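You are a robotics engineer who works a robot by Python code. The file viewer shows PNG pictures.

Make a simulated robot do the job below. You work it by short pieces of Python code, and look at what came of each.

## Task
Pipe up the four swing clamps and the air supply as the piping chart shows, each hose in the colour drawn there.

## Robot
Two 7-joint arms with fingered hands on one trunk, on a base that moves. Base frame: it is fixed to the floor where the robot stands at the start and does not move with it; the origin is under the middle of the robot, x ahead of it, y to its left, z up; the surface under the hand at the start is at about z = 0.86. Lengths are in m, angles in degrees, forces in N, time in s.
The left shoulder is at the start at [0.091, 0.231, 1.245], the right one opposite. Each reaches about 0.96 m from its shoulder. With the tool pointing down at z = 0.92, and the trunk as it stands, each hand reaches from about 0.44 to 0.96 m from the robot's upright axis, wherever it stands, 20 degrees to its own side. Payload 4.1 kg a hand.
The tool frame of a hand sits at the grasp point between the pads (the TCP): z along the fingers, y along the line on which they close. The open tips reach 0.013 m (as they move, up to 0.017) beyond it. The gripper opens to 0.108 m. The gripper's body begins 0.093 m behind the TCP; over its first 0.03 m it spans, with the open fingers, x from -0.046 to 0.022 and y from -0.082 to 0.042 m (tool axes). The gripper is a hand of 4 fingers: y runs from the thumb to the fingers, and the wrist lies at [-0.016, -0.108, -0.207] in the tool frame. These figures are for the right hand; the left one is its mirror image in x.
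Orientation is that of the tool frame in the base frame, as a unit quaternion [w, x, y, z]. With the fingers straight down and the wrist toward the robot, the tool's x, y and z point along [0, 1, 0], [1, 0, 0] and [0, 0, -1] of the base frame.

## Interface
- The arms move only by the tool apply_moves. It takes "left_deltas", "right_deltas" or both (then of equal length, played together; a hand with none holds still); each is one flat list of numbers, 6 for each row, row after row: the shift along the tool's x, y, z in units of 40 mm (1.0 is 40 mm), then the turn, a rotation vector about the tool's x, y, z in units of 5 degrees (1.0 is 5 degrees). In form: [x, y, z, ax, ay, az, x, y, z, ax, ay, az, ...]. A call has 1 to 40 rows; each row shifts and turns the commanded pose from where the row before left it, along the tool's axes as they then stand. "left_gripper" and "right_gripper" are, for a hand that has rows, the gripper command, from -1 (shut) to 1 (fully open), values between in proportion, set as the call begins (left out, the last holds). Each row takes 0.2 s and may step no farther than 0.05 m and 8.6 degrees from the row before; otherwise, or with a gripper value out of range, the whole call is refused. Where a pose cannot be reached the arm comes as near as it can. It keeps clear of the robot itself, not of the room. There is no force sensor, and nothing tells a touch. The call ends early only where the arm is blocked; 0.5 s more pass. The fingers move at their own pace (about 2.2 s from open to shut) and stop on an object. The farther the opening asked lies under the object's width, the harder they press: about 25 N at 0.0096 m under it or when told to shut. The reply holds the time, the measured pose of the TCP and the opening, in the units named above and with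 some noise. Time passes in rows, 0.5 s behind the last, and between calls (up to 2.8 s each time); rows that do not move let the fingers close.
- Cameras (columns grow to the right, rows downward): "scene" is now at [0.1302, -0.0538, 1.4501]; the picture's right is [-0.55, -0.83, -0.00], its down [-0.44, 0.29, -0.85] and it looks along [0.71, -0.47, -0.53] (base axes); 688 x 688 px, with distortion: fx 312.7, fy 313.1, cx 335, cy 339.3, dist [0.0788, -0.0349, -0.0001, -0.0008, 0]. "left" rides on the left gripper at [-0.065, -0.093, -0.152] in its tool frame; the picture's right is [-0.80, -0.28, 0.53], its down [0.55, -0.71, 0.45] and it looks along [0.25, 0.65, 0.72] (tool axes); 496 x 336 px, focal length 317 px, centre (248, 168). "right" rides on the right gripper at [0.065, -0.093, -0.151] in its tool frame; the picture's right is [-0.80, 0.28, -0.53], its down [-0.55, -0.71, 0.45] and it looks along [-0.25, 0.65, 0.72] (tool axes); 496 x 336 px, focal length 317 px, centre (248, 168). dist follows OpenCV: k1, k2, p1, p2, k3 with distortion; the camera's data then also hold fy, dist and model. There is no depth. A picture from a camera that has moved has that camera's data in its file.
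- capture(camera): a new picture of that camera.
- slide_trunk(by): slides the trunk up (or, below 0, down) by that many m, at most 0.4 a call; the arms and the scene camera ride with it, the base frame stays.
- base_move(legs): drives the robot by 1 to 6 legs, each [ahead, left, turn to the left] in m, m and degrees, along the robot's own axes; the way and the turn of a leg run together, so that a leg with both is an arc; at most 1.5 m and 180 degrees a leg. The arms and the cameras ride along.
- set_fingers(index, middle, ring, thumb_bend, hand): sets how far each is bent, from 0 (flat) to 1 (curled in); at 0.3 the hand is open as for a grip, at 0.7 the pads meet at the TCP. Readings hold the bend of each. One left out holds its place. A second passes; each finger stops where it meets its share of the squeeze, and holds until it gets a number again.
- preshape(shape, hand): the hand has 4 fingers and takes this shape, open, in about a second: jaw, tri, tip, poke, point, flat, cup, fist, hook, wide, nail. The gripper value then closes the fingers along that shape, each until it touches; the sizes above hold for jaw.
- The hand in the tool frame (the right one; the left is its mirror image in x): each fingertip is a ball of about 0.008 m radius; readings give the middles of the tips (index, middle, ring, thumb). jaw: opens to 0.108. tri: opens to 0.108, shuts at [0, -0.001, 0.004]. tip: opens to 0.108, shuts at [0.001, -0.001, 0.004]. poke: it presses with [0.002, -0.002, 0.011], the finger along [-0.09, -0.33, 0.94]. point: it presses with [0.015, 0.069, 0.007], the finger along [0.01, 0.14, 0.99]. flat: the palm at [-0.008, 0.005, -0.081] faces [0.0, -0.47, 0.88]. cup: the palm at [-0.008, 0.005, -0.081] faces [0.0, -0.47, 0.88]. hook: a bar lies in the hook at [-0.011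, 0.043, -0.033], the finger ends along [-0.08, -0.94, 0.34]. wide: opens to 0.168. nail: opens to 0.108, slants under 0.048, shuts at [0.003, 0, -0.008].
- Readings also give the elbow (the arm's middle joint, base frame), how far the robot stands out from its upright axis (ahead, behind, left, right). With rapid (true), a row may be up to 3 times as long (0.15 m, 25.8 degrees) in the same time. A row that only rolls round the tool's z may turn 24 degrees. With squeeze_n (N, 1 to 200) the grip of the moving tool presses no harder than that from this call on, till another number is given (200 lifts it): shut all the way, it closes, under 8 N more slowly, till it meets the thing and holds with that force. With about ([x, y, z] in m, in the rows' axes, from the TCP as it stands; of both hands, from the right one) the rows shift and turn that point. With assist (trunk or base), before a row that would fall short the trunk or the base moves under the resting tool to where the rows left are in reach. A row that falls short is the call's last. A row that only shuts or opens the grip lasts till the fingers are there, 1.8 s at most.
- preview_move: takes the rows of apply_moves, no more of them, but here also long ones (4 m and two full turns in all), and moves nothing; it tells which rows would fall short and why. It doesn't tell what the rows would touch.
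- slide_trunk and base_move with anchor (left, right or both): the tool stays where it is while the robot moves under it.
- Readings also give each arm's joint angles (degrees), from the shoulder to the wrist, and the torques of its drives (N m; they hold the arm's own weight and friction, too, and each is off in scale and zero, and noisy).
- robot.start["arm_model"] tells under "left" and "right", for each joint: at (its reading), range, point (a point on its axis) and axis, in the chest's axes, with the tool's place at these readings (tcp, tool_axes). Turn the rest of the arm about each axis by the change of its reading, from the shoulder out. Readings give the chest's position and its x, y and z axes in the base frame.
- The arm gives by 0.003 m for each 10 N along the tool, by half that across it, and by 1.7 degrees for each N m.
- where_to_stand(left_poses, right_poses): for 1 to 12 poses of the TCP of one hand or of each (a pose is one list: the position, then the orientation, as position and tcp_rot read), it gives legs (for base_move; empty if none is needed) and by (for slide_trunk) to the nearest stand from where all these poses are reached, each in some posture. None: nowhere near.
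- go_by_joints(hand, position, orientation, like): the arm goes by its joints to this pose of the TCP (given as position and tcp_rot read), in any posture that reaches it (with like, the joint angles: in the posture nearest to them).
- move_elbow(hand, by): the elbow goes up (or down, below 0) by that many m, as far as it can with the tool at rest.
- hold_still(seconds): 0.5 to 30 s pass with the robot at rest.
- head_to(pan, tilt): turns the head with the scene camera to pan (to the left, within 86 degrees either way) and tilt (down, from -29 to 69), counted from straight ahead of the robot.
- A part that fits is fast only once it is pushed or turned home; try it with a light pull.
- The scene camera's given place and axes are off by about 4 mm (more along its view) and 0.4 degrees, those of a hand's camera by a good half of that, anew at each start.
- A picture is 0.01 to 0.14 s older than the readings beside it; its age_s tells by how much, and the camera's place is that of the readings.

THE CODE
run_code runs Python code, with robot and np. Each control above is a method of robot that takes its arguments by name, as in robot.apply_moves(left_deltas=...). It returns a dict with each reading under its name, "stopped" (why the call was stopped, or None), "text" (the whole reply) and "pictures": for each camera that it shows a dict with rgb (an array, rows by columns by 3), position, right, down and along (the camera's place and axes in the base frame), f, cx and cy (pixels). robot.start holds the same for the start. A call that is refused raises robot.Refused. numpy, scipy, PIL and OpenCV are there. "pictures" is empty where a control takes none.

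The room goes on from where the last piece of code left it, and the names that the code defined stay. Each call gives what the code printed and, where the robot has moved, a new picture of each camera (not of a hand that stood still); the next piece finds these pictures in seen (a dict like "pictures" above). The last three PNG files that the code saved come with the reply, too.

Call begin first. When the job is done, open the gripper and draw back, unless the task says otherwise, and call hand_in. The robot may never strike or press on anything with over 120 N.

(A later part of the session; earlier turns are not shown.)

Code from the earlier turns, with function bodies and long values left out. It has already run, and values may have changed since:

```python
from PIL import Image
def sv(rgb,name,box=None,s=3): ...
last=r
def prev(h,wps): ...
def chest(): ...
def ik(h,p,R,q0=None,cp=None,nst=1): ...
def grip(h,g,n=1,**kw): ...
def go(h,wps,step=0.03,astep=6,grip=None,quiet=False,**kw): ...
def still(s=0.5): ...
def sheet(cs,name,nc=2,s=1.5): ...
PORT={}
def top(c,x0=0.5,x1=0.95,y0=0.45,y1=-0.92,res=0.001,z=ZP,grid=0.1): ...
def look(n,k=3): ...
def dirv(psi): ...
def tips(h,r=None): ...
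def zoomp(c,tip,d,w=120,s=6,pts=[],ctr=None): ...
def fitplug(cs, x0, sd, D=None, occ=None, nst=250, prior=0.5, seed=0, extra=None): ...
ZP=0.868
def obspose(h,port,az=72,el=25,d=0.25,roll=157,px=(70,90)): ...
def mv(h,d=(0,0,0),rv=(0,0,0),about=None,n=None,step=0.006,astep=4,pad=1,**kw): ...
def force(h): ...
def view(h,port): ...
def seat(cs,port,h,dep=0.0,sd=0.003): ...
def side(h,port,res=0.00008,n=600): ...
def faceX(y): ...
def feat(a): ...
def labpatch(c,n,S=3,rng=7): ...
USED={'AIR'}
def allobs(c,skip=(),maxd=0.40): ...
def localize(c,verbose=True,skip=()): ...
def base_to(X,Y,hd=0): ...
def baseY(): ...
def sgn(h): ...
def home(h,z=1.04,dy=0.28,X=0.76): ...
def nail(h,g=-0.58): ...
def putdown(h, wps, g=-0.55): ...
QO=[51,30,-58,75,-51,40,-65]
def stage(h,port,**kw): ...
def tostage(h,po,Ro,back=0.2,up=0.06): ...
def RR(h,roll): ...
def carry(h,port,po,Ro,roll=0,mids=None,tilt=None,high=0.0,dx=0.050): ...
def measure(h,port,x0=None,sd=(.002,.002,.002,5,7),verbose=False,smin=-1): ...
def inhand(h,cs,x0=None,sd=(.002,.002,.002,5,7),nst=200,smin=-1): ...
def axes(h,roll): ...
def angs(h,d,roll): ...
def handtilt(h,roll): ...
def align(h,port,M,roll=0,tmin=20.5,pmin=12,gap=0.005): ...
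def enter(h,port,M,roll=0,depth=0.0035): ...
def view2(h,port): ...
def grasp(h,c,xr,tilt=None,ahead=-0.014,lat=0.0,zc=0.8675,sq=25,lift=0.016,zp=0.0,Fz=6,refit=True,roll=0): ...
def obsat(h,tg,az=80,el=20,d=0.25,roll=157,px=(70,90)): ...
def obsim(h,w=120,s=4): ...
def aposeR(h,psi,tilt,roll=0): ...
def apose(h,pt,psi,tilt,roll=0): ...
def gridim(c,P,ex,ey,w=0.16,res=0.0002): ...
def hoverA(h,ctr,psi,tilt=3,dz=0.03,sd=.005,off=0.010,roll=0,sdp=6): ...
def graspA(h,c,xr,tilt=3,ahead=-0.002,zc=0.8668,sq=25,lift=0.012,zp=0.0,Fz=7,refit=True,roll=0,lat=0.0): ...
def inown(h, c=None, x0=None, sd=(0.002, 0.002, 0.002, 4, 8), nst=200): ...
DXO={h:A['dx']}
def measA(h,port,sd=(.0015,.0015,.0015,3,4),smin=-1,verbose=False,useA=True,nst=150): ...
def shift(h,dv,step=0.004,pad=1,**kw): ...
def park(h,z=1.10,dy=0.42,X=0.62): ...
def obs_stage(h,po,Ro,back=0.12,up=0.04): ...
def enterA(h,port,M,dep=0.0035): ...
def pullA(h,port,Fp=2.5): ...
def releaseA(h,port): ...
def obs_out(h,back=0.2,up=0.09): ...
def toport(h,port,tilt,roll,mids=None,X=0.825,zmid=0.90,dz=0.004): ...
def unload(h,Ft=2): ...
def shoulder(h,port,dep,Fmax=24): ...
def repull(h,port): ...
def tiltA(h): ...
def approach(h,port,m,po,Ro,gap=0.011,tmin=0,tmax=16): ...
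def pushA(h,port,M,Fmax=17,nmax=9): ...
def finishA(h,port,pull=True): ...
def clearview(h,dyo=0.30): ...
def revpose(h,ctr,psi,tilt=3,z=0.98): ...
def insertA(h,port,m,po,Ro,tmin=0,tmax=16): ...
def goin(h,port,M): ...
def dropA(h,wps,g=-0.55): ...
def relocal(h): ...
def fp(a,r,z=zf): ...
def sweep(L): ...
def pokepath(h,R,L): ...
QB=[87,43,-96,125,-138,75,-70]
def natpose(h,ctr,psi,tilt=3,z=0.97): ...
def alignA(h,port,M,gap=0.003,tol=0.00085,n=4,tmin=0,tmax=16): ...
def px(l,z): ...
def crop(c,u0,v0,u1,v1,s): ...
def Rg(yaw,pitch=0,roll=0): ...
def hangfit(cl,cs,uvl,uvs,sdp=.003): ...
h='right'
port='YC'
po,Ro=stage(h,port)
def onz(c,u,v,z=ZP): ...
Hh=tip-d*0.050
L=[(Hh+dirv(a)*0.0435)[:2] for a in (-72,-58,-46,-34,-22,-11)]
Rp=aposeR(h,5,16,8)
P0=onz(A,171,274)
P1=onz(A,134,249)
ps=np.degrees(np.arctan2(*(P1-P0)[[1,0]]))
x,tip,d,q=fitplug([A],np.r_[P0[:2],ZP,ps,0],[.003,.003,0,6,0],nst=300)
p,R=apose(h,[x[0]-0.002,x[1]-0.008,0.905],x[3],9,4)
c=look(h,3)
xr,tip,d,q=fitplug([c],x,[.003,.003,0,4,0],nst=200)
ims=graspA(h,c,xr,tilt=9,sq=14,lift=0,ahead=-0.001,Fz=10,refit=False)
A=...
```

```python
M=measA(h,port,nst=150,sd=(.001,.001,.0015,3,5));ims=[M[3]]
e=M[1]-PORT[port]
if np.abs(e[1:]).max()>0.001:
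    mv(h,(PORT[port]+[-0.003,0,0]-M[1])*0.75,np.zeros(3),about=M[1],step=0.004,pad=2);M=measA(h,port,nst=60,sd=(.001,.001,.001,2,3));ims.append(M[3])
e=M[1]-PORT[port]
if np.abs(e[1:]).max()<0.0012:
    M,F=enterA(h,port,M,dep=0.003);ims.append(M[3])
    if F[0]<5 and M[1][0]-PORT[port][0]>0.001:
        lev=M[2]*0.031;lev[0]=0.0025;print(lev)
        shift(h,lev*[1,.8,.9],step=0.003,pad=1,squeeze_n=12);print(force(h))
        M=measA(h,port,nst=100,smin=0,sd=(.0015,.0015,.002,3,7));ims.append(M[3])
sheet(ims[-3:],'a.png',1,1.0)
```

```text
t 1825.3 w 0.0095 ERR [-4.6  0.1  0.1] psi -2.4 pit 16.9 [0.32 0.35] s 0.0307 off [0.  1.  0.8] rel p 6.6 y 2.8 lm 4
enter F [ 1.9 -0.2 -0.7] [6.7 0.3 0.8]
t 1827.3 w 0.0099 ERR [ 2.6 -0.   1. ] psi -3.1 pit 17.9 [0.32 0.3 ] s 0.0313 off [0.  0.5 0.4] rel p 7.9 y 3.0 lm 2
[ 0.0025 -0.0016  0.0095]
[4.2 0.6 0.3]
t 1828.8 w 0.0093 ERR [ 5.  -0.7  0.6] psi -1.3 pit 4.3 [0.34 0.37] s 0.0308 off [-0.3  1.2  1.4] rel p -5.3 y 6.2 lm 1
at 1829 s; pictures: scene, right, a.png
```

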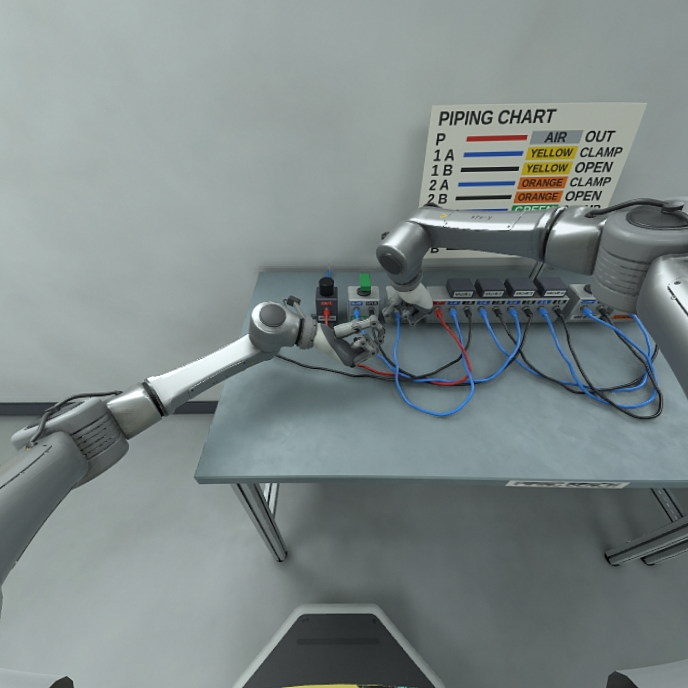

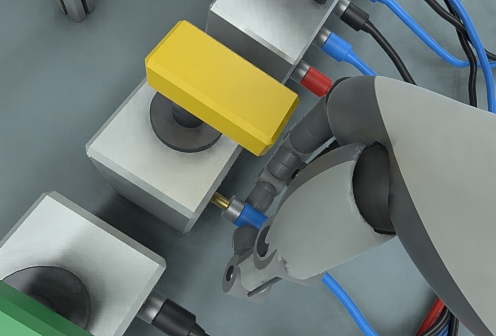

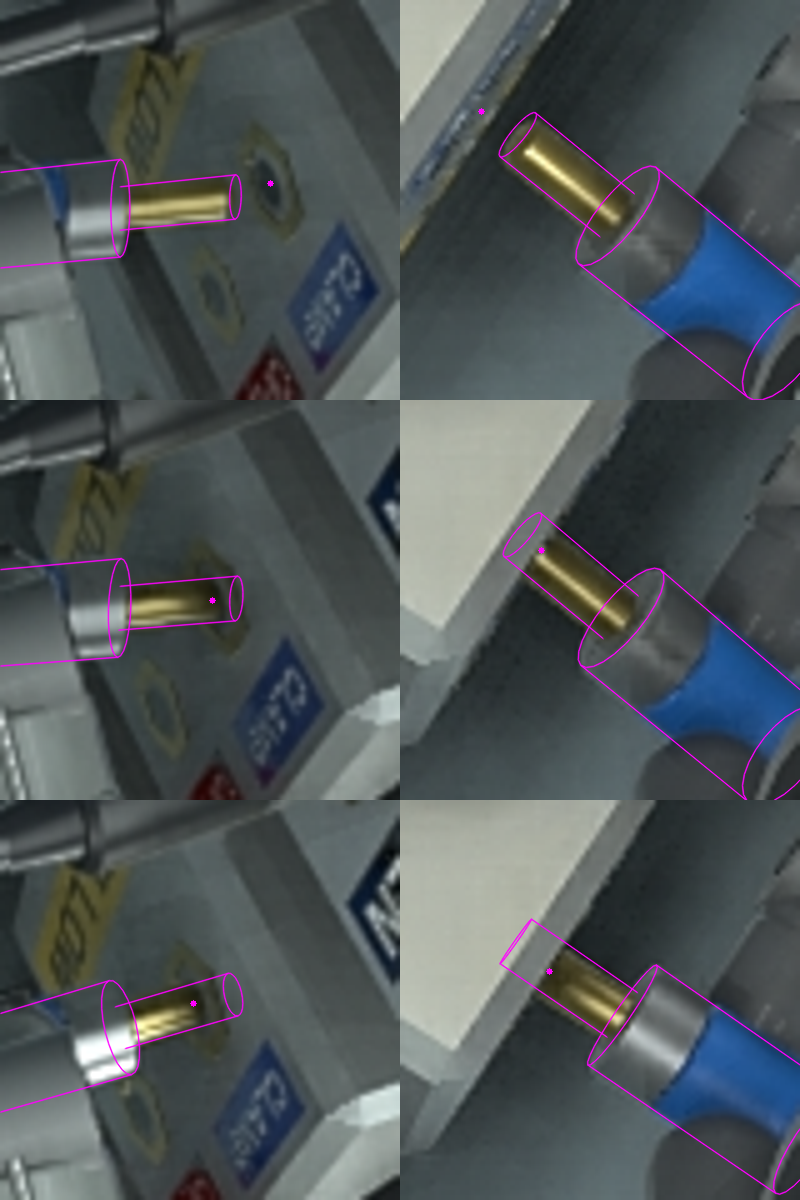

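```python
pushA(h,port,M);sv(view2(h,port),'b.png',s=1.2)
```

```text
push F [5.9 0.8 3. ] to go 6.3 [-2.6  0.5] 0.0094
 push F [11.5  0.5  2.3] to go 3.8 [-2.   0.9] 0.0095
 push F [17.5  0.9  1.8] to go 2.9 [-3.1  1.8] 0.0095
 push F [13.  -0.7  2.6] to go -1.1 [-1.3  0.8] 0.0095
 push F [18.   0.6  3.2] to go -1.3 [-1.5  1.5] 0.0095
at 1833 s; pictures: scene, right, b.png
```

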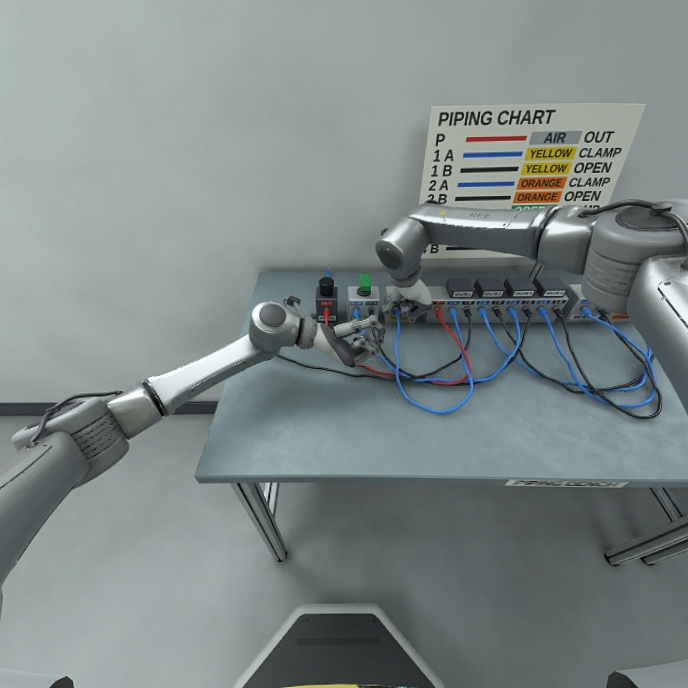

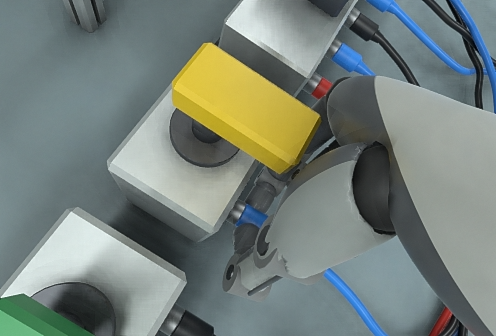

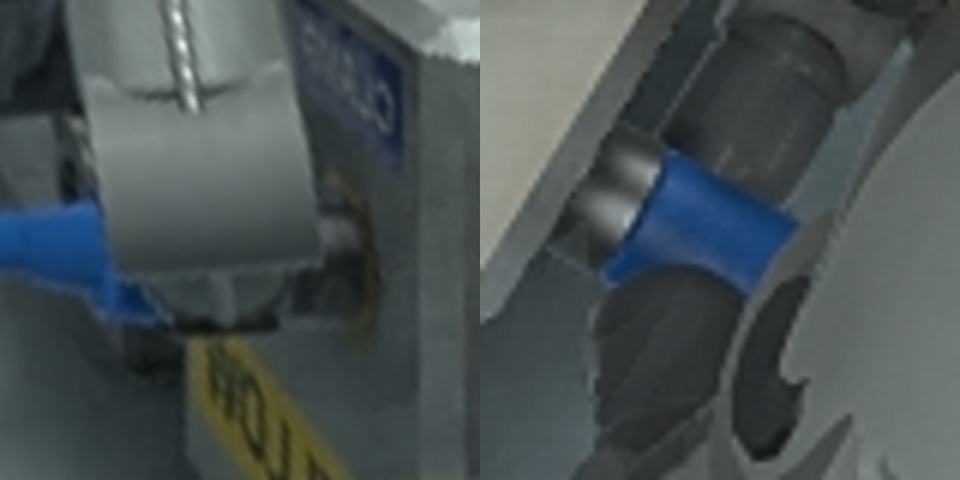

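```python
finishA(h,port)
obs_stage(h,po,Ro,back=0.50,up=0.12)
go(h,[apose(h,[0.80,0.03,1.0],5,10,12),apose(h,[0.72,0.10,1.02],30,6,0)],step=0.03)
cs=look('scene');Image.fromarray(top(cs)).save('b.png')
cc=chest()[0]
for by in (0.17,0.24,0.30):
    cp=np.array([cc[0],by,cc[2]]);print(by,ik(h,*apose(h,[0.825,0.327,0.868],25,8),q0=QB,cp=cp),ik(h,*apose(h,[0.90,-0.017,0.911],0,12,17),q0=QB,cp=cp),ik('left',*obspose(h,'YO',az=72,el=20,d=0.26),q0=QO,cp=cp))
```

```text
pull F [9.5 0.4 2.2] [-0.3  0.2 -0.4]
 pull F [ 1.  -1.9  4.9] [ 0.2  0.8 -0. ]
 pull F [-5.4 -1.2  4.8] [-0.3  1.   0.2]
held True
right w 0.0202 [0.0014, 0.017, -0.008] [0.0013, -0.0182, -0.0083] [0.71, 0.93, 0.95, 0.3]
gap 0.2 mm psi -1.0 pit -1.1 [0.42] [-17.4  -0.1   0.3]
right p [0.719  0.0965 1.0126] x [0.859 0.502 0.1  ] y [ 0.505 -0.863  0.002] z [ 0.088  0.049 -0.995] w 0.0202 q [102.4, 37.7, -94.2, 101.7, -102.7, 97.3, -35.0] elb [ 0.606 -0.136  1.345]
0.17 (np.float64(0.0), array([  91.,  -13.,  -96.,   22., -109.,   87.,  -56.]), np.float64(10.0), array([0.56, 0.15, 1.18])) (np.float64(0.0), array([ 87.,  39., -98.,  61., -97.,  76., -42.]), np.float64(39.0), array([ 0.61, -0.17,  1.25])) (np.float64(0.0), array([ 49.,  28., -60.,  76., -54.,  38., -64.]), np.float64(51.0), array([0.54, 0.52, 1.01]))
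0.24 (np.float64(0.0), array([  91.,    2.,  -97.,   46., -110.,   88.,  -46.]), np.float64(25.0), array([0.6 , 0.13, 1.2 ])) (np.float64(0.0), array([ 85.,  46., -96.,  63., -98.,  74., -47.]), np.float64(41.0), array([ 0.59, -0.15,  1.25])) (np.float64(0.0), array([ 54.,  21., -65.,  71., -52.,  33., -64.]), np.float64(44.0), array([0.56, 0.54, 1.02]))
0.3 (np.float64(0.0), array([  92.,   11., -102.,   58., -107.,   85.,  -42.]), np.float64(30.0), array([0.62, 0.14, 1.23])) (np.float64(0.0), array([ 82.,  51., -94.,  62., -99.,  73., -52.]), np.float64(42.0), array([ 0.57, -0.12,  1.25])) (np.float64(0.0), array([ 60.,  15., -73.,  65., -40.,  27., -70.]), np.float64(38.0), array([0.58, 0.55, 1.04]))
at 1845 s; pictures: scene, right, left, a.png, b.png
```

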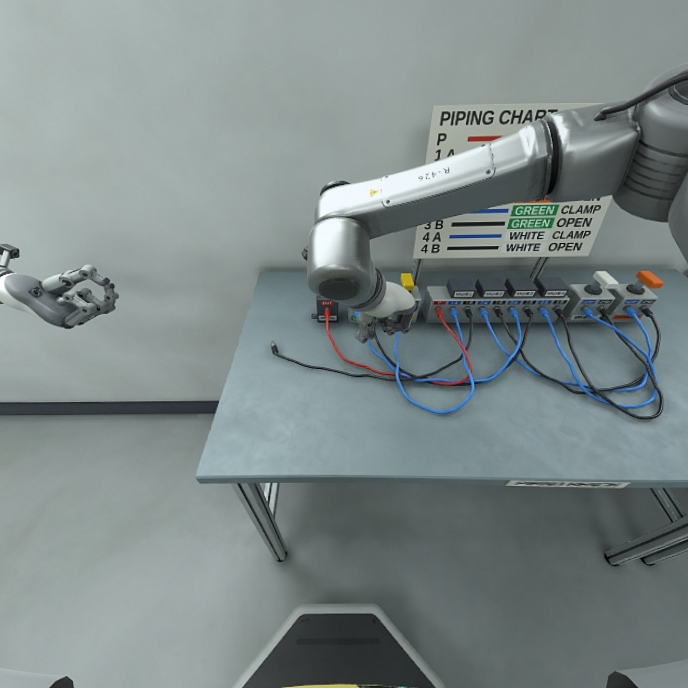

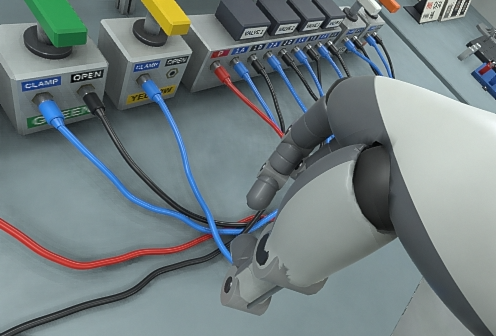

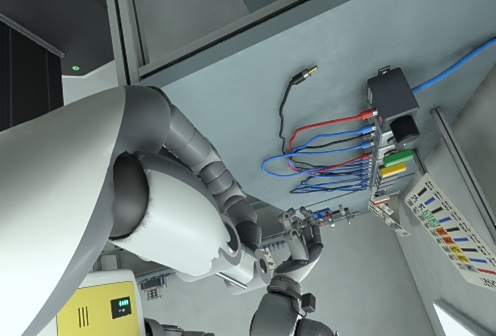

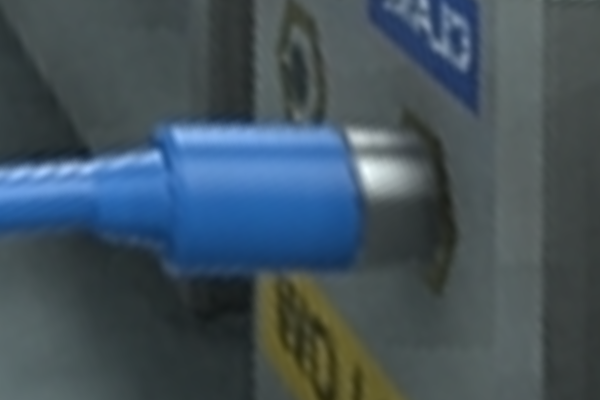

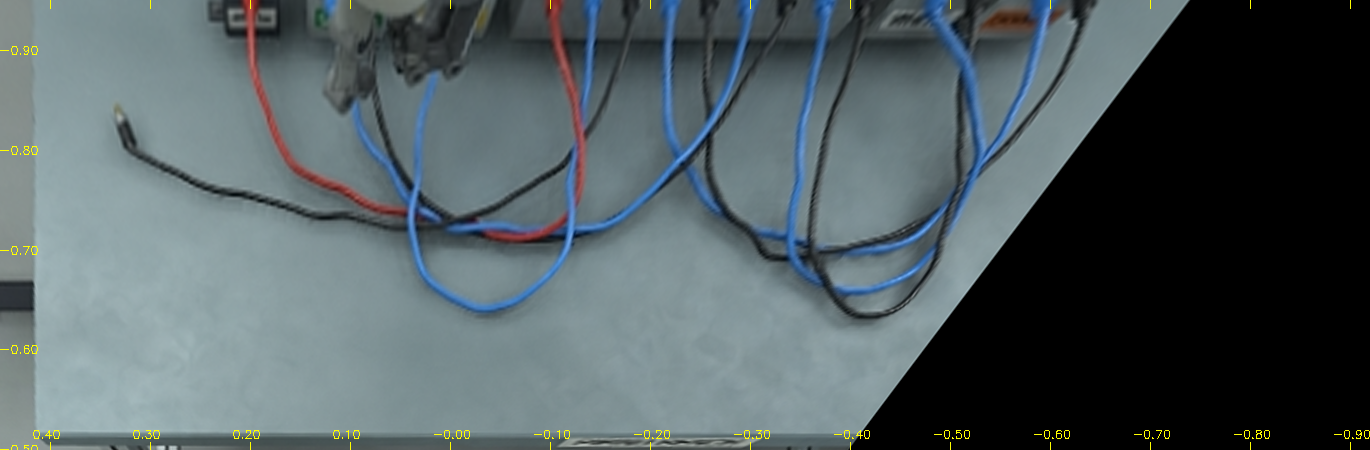

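```python
port='YO'
base_to(0.15,0.27)
nail(h)
c,xr=hoverA(h,[0.816,0.323],22,tilt=9,sdp=8)
po,Ro=stage(h,port)
print(prev(h,[apose(h,[0.816,0.323,0.868],22,9),apose(h,[0.80,0.27,0.93],25,8,3),apose(h,[0.80,0.16,0.97],15,9,8),apose(h,[0.81,0.04,0.965],3,10,13),apose(h,[0.83,-0.017,0.925],0,12,17),apose(h,[0.90,-0.017,0.911],0,12,17)])['text'])
```

```text
base [0.1494 0.2714] 0.2
right w 0.0237 [0.0022, 0.0189, -0.0076] [0.0003, -0.0196, -0.0092] [0.7, 0.93, 0.95, 0.3]
right p [0.8118 0.3316 0.8894] x [0.917 0.367 0.154] y [ 0.372 -0.928  0.001] z [ 0.143  0.056 -0.988] w 0.0237 q [93.7, 8.8, -97.1, 58.5, -107.3, 91.6, -38.3] elb [0.618 0.13  1.233]
[ 0.8148  0.3239  0.868  19.958   0.    ] [np.float64(0.36)]
obs [0.7716 0.0329 0.9753] [0.025 0.052 0.214] (np.float64(0.0), array([ 58.,  17., -70.,  68., -46.,  30., -67.]), np.float64(40.0)) 0.086
every row is in reach
right fingertips at the last pose, as now bent (base frame): [[0.828, -0.354, 0.905], [0.813, -0.338, 0.95], [0.795, -0.329, 0.955], [0.839, -0.319, 0.917]]
at 1852 s; pictures: scene, right, left, a.png
```

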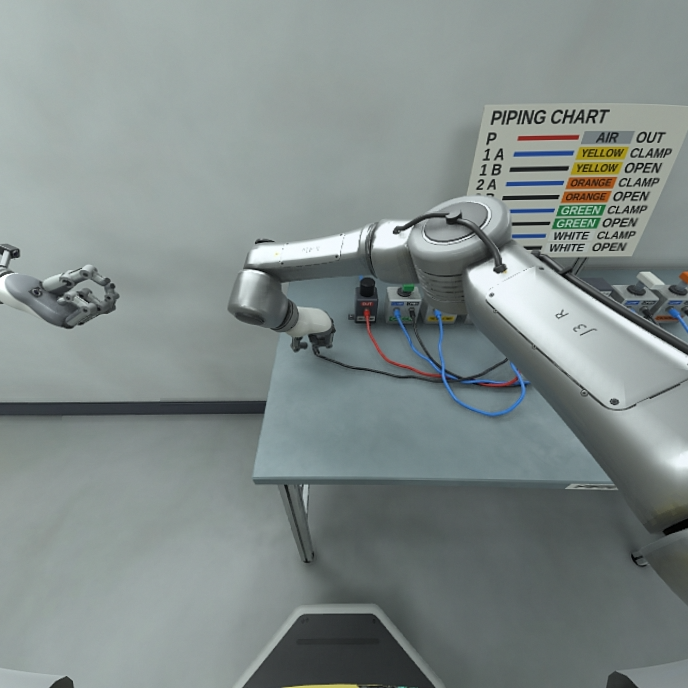

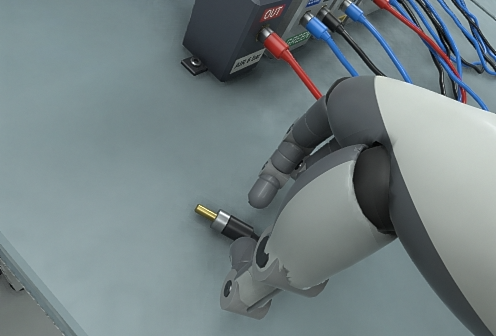

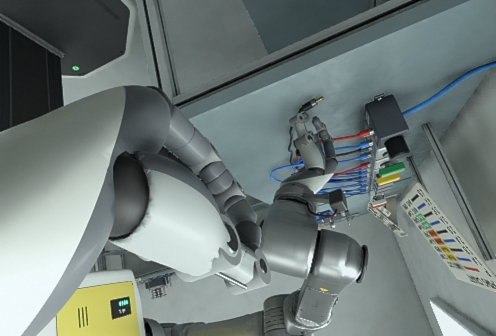

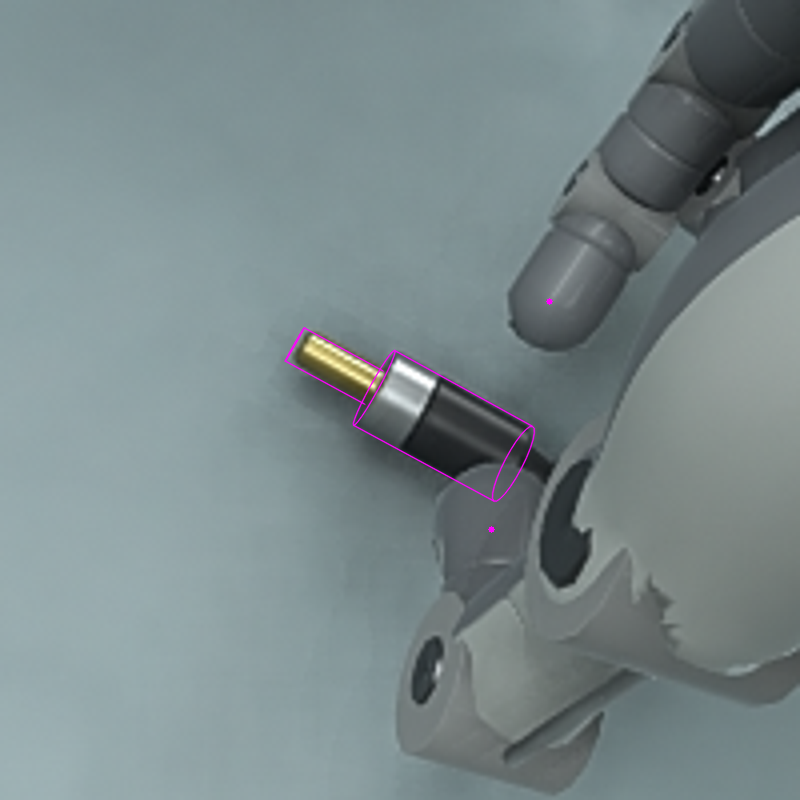

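```python
ims=graspA(h,c,xr,tilt=10,sq=14,lift=0.015,ahead=-0.002,Fz=10.5)
sheet(ims,'c.png')
if last[h+'_grip_width']>0.008:
    m=toport(h,port,12,17,mids=[(0.805,0.285,0.925,24),(0.80,0.17,0.965,15),(0.808,0.06,0.965,4),(0.815,-0.012,0.95,0)],X=0.83,dz=0.01)
    if last[h+'_grip_width']>0.007:
        obs_stage(h,po,Ro,back=0.12,up=0.04)
        m=relocal(h)
        M=approach(h,port,m,po,Ro,tmin=11.5,tmax=16)
        M=alignA(h,port,M,tmin=11.5,tmax=16,n=3);sv(M[3],'a.png',s=1.2)
        e=M[1]-PORT[port]
        if np.abs(e[1:]).max()<0.0012 and last[h+'_grip_width']>0.008 and abs(M[0][4])<8: M=goin(h,port,M)
```

```text
refit [0.6 1.5 0. ] [np.float64(0.42)]
F [-0.6  0.9 -3.7] [0.8105 0.3209 0.8678]
F [ 1.2  1.3 -9.2] [0.8103 0.3212 0.8682]
F [  1.3   1.7 -12.5] [0.8105 0.3206 0.8686]
right w 0.0152 [0.0027, 0.0125, -0.0088] [0.001, -0.0142, -0.0096] [0.73, 0.96, 0.98, 0.31]
[0.8116 0.3223 0.8584] idx [0.817  0.3114 0.8679] th [0.8071 0.3341 0.869 ] w 0.0139 [0.003, 0.0121, -0.0092] [0.0017, -0.0126, -0.0104] [21.   7.5  5.1 -1.6  0.5 -0.1 -0.3]
[0.8127 0.3205 0.8718] idx [0.8183 0.3098 0.8802] th [0.8076 0.3323 0.8811] w 0.0115 [0.0031, 0.0119, -0.008] [0.0009, -0.0129, -0.0092] [23.8  8.   6.6 -2.5  0.4  0.1 -0.2]
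right p [ 0.8289 -0.0135  0.9119] x [ 0.979 -0.064  0.195] y [-0.006 -0.959 -0.285] z [ 0.205  0.278 -0.939] w 0.0115 q [84.3, 57.8, -94.7, 84.1, -103.1, 77.2, -36.7] elb [ 0.556 -0.189  1.271]
right [('YO', 0.94, 0.4), ('LP', 0.88, 0.4), ('LYC', 0.9, 0.1), ('LYO', 0.91, 0.2), ('NYr', 0.9, 0.3)] [-0.6 -1.4  1.2 -1.4  0.2 -0.5]
t 1862.7 w 0.0115 psi 1.0 pit -3.0 [0.48] s 0.0350 axis off(tool) [-0.1  0.1  0.4] rel pitch -15.1 yaw -0.4
right [('YO', 0.95, 0.6), ('LP', 0.91, 0.1), ('LYC', 0.91, 0.1), ('LYO', 0.92, 0.2), ('NYr', 0.9, 0.2)] [-0.9 -0.9 -0.6 -3.  -1.3 -1.7]
t 1866.7 w 0.0115 psi 0.4 pit -6.7 [0.49] s 0.0348 axis off(tool) [-0.2 -0.1  0.7] rel pitch -18.6 yaw 1.4
t 1869.0 w 0.0104 ERR [-11.3   3.4   2.8] psi 0.6 pit 0.9 [0.41 0.42] s 0.0346 off [ 0.  -0.4  0. ] rel p -15.5 y 0.1 lm 5
t 1870.0 w 0.0104 ERR [-6.  1.  1.] psi 0.2 pit 0.6 [0.44 0.44] s 0.0349 off [-0.2 -0.4  0.6] rel p -15.6 y 0.8 lm 5
t 1870.7 w 0.0104 ERR [-2.6 -1.4 -1.2] psi 0.8 pit 1.4 [0.41 0.39] s 0.0346 off [-0.4  0.3  1.4] rel p -15.1 y -0.1 lm 5
t 1871.5 w 0.0104 ERR [-3.9 -1.7  0.3] psi -0.0 pit 1.3 [0.41 0.4 ] s 0.0354 off [-0.7  0.5  2.6] rel p -14.8 y 0.7 lm 5
tilt 15.8
at 1872 s; pictures: scene, right, left, c.png, b.png, a.png
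```

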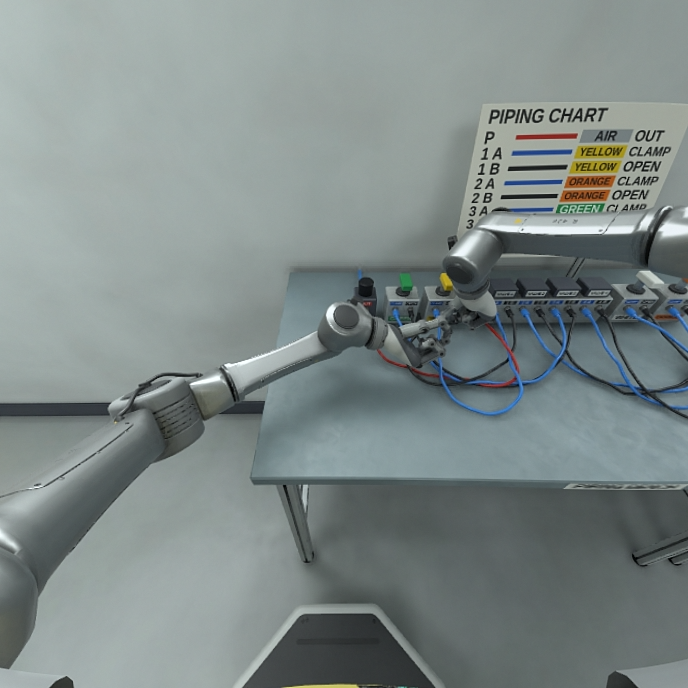

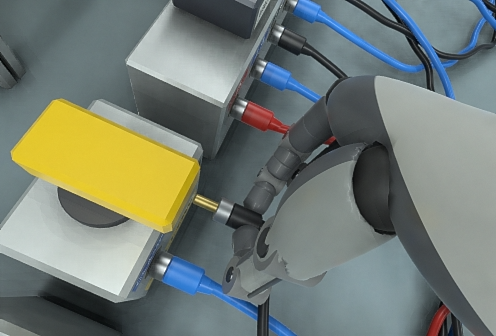

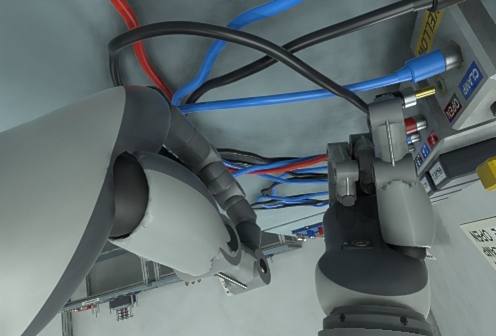

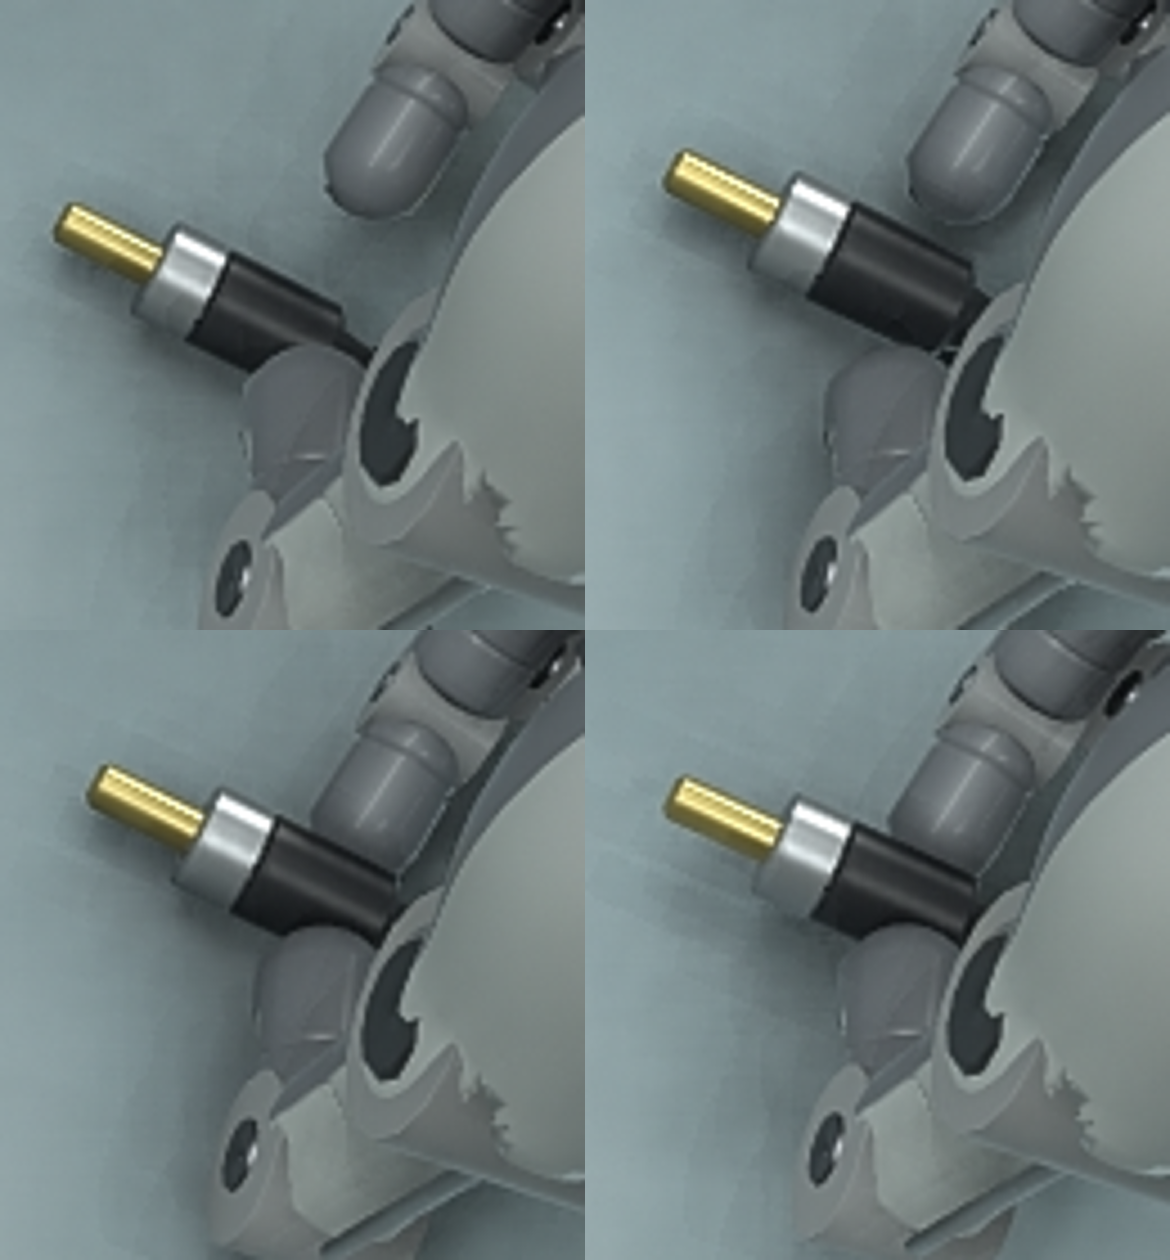

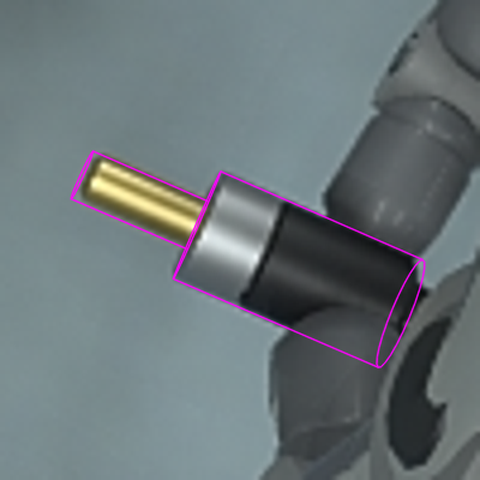

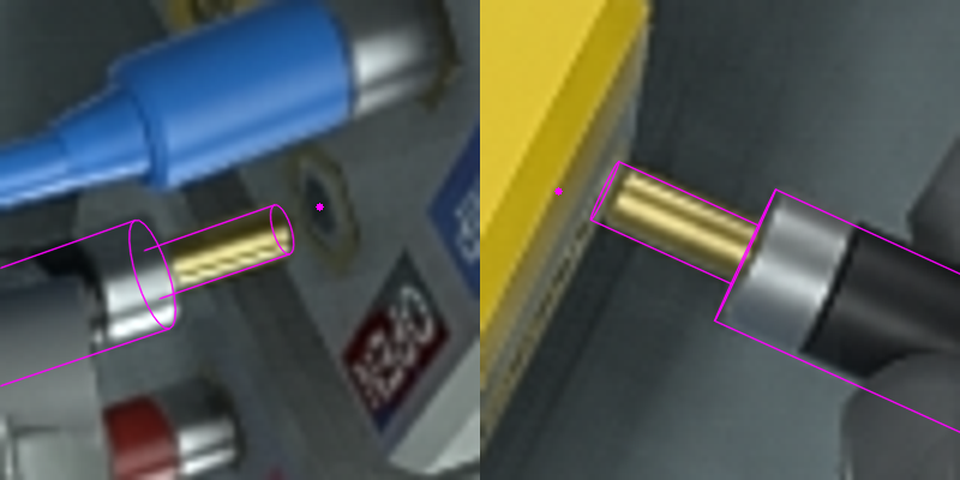

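```python
M=measA(h,port,nst=60,sd=(.001,.001,.001,2,3))
for i in range(2):
    e=M[1]-PORT[port]
    if np.abs(e[1:]).max()<0.001: break
    mv(h,(PORT[port]+[-0.003,0,0]-M[1])*0.7,np.zeros(3),about=M[1],step=0.004,pad=2);M=measA(h,port,nst=60,sd=(.001,.001,.001,2,3))
e=M[1]-PORT[port];sv(M[3],'a.png',s=1.2)
if np.abs(e[1:]).max()<0.0013 and last[h+'_grip_width']>0.007: M=goin(h,port,M)
```

```text
t 1871.5 w 0.0104 ERR [-3.9 -1.9  0.4] psi -0.3 pit 1.8 [0.4  0.42] s 0.0354 off [-0.7  0.5  2.9] rel p -14.3 y 0.8 lm 5
t 1872.2 w 0.0104 ERR [-3.2 -0.1  0.1] psi 0.1 pit 2.4 [0.4  0.44] s 0.0353 off [-0.6  0.2  2.4] rel p -13.9 y 0.3 lm 5
enter F [1.6 0.3 1.4] [ 4.8 -0.3  0.4]
t 1873.1 w 0.0104 ERR [2.6 0.8 0.5] psi -1.6 pit 2.9 [0.33 0.45] s 0.0349 off [-0.6  0.5  2.4] rel p -12.9 y 1.7 lm 3
 push F [3.5 0.5 1.5] to go 7.9 [-1.5  0.9] 0.0103
 push F [7.5 0.6 2.1] to go 5.6 [-0.6  1.3] 0.0096
 push F [12.1  0.6  1.5] to go 4.1 [-1.6  2.3] 0.0092
 push F [17.4 -0.2  1. ] to go 1.9 [-0.8  2.3] 0.0099
 push F [14.1 -0.1 -0.1] to go -1.1 [-2.2  0.4] 0.0097
 push F [16.2  0.3 -0.5] to go -1.3 [-2.2  0.4] 0.0097
at 1878 s; pictures: scene, right, a.png, b.png
```

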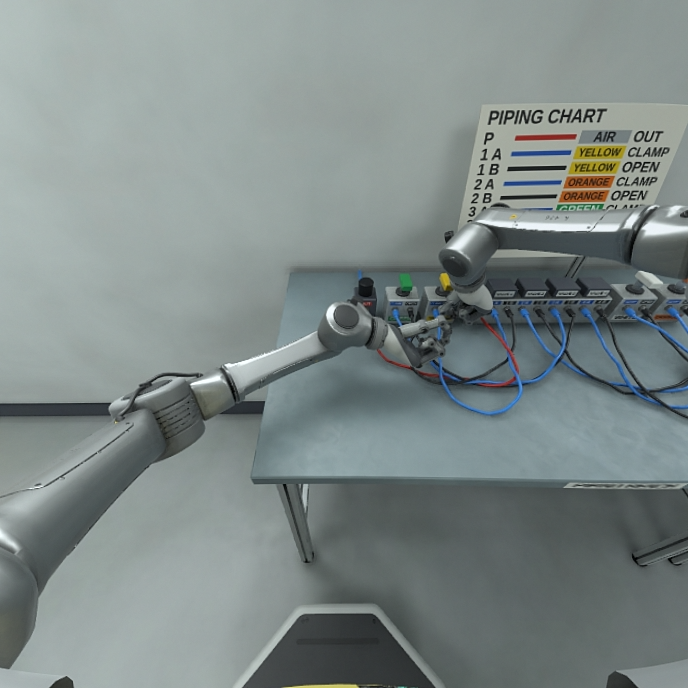

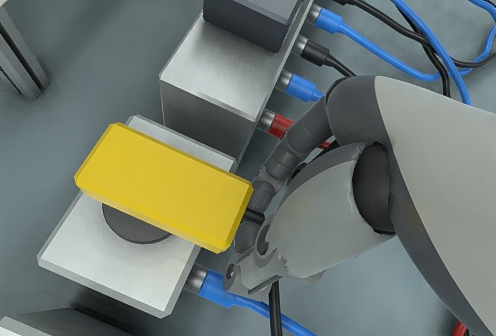

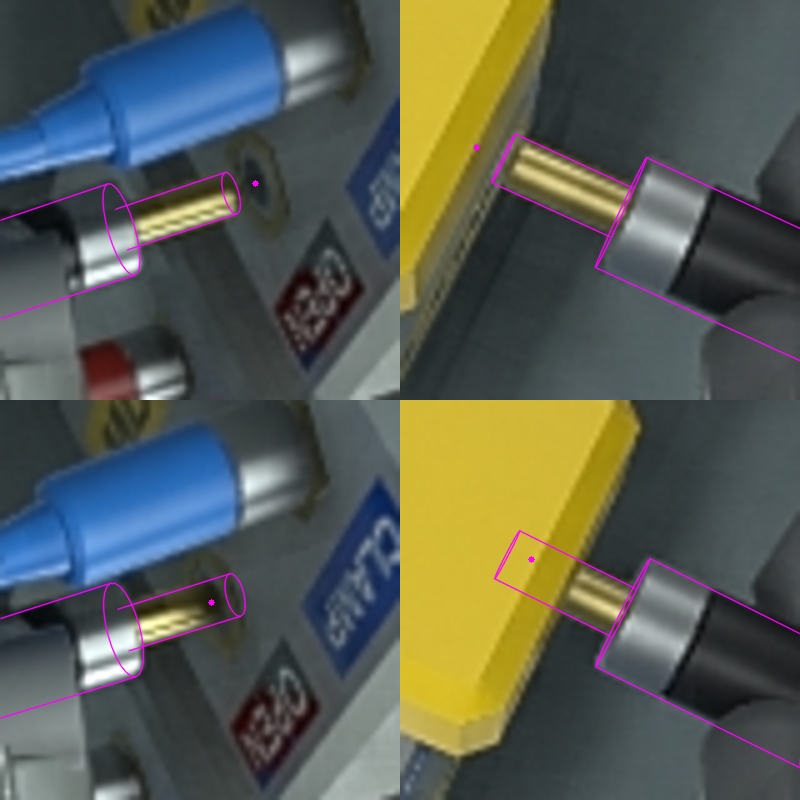

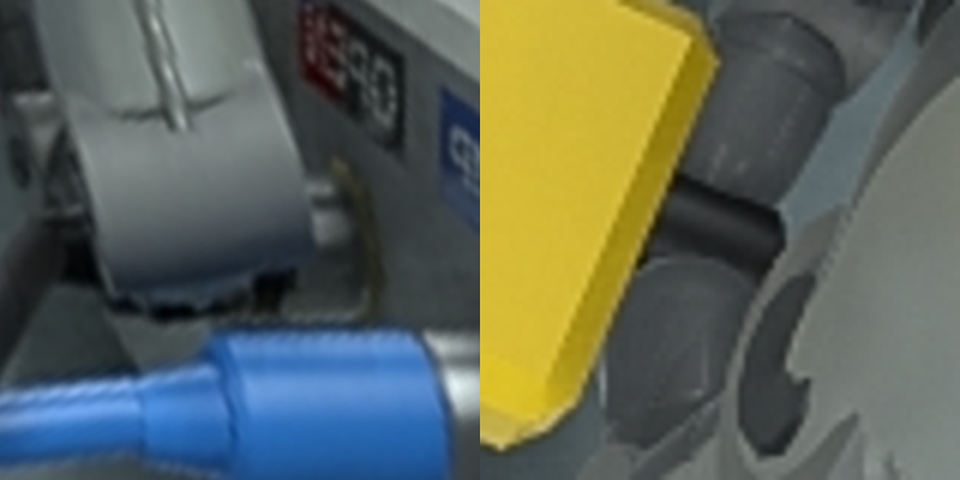

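```python
finishA(h,port)
obs_stage(h,po,Ro,back=0.45,up=0.12)
go(h,[apose(h,[0.80,-0.01,1.0],3,12,14),apose(h,[0.72,-0.03,1.04],10,10,10)],step=0.03)
cs=look('scene');Image.fromarray(top(cs)).save('b.png');print(len(USED),sorted(USED))
```

```text
pull F [9.9 0.3 1.4] [-0.4  0.2 -0. ]
 pull F [ 1.2 -0.4  1. ] [-0.7  1.1  1.6]
 pull F [-3.4  0.1  0.6] [-1.2  1.3  1.7]
held True
right w 0.0192 [0.0018, 0.0177, -0.0076] [0.0011, -0.0181, -0.0093] [0.71, 0.95, 0.97, 0.3]
gap -0.6 mm psi -0.3 pit 1.8 [0.38] [-16.6   0.1  -0.6]
right p [ 0.7174 -0.0298  1.0322] x [0.976 0.13  0.175] y [ 0.161 -0.971 -0.175] z [ 0.147  0.199 -0.969] w 0.0202 q [95.6, 73.1, -93.4, 110.8, -101.8, 89.8, -38.2] elb [ 0.488 -0.242  1.353]
18 ['1A', '1B', '2A', '2B', '3A', '3B', '4A', '4B', 'AIR', 'GC', 'GO', 'OC', 'OO', 'P', 'WC', 'WO', 'YC', 'YO']
at 1889 s; pictures: scene, right, left, a.png, b.png
```

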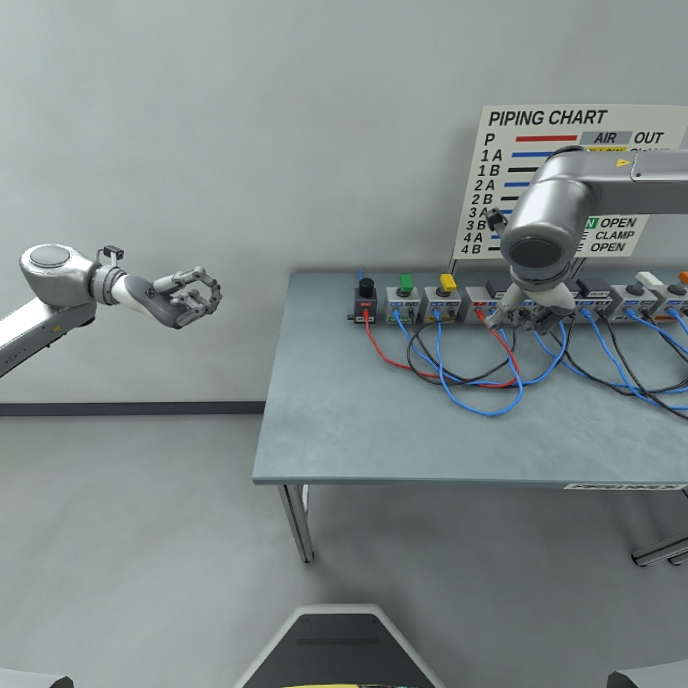

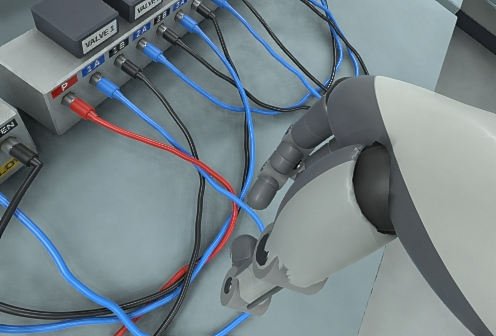

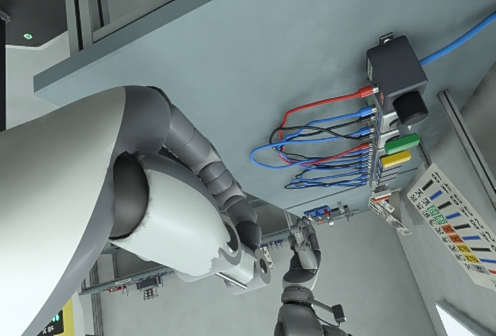

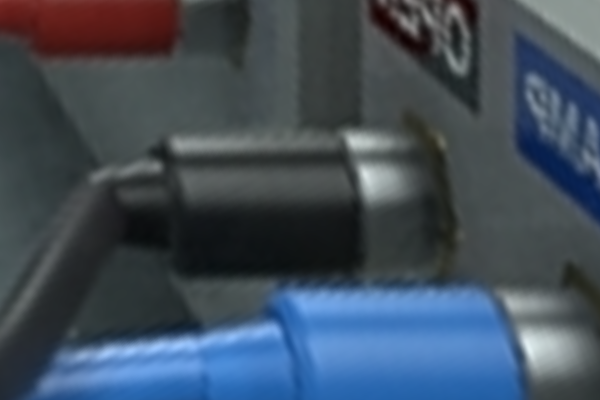

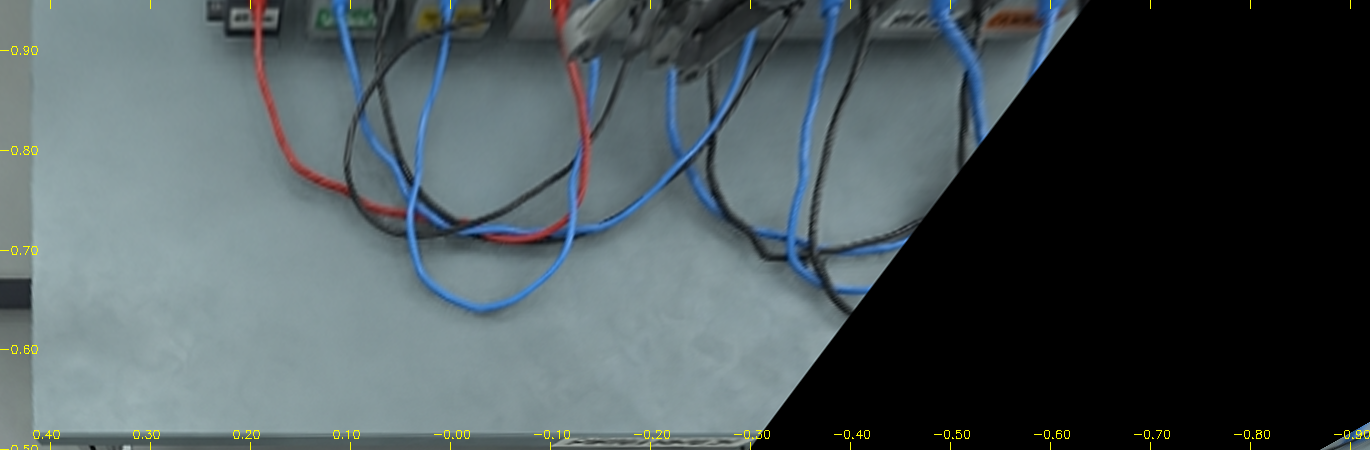

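```python
names=sorted(PORT,key=lambda n:-PORT[n][1]);print(names)
INS={}
def inspectrow(Ys):
    for Y in Ys:
        go(h,[apose(h,[0.815,Y,0.975],0,10,12)],step=0.035,quiet=True);still()
        INS[Y]=localize(look(h,3),False)
go(h,[apose(h,[0.76,0.10,1.02],5,10,10)],step=0.035)
inspectrow([0.19,0.10,0.0,-0.10])
sheet([INS[Y]['rgb'] for Y in INS],'a.png',2,1.5)
```

```text
['AIR', 'GC', 'GO', 'YC', 'YO', 'P', '1A', '1B', '2A', '2B', '3A', '3B', '4A', '4B', 'WC', 'WO', 'OC', 'OO']
right p [0.7595 0.1013 1.0113] x [0.984 0.057 0.169] y [ 0.087 -0.981 -0.175] z [ 0.156  0.187 -0.97 ] w 0.0202 q [96.9, 50.7, -92.6, 97.2, -97.7, 94.2, -25.9] elb [ 0.581 -0.127  1.33 ]
at 1897 s; pictures: scene, right, a.png
```

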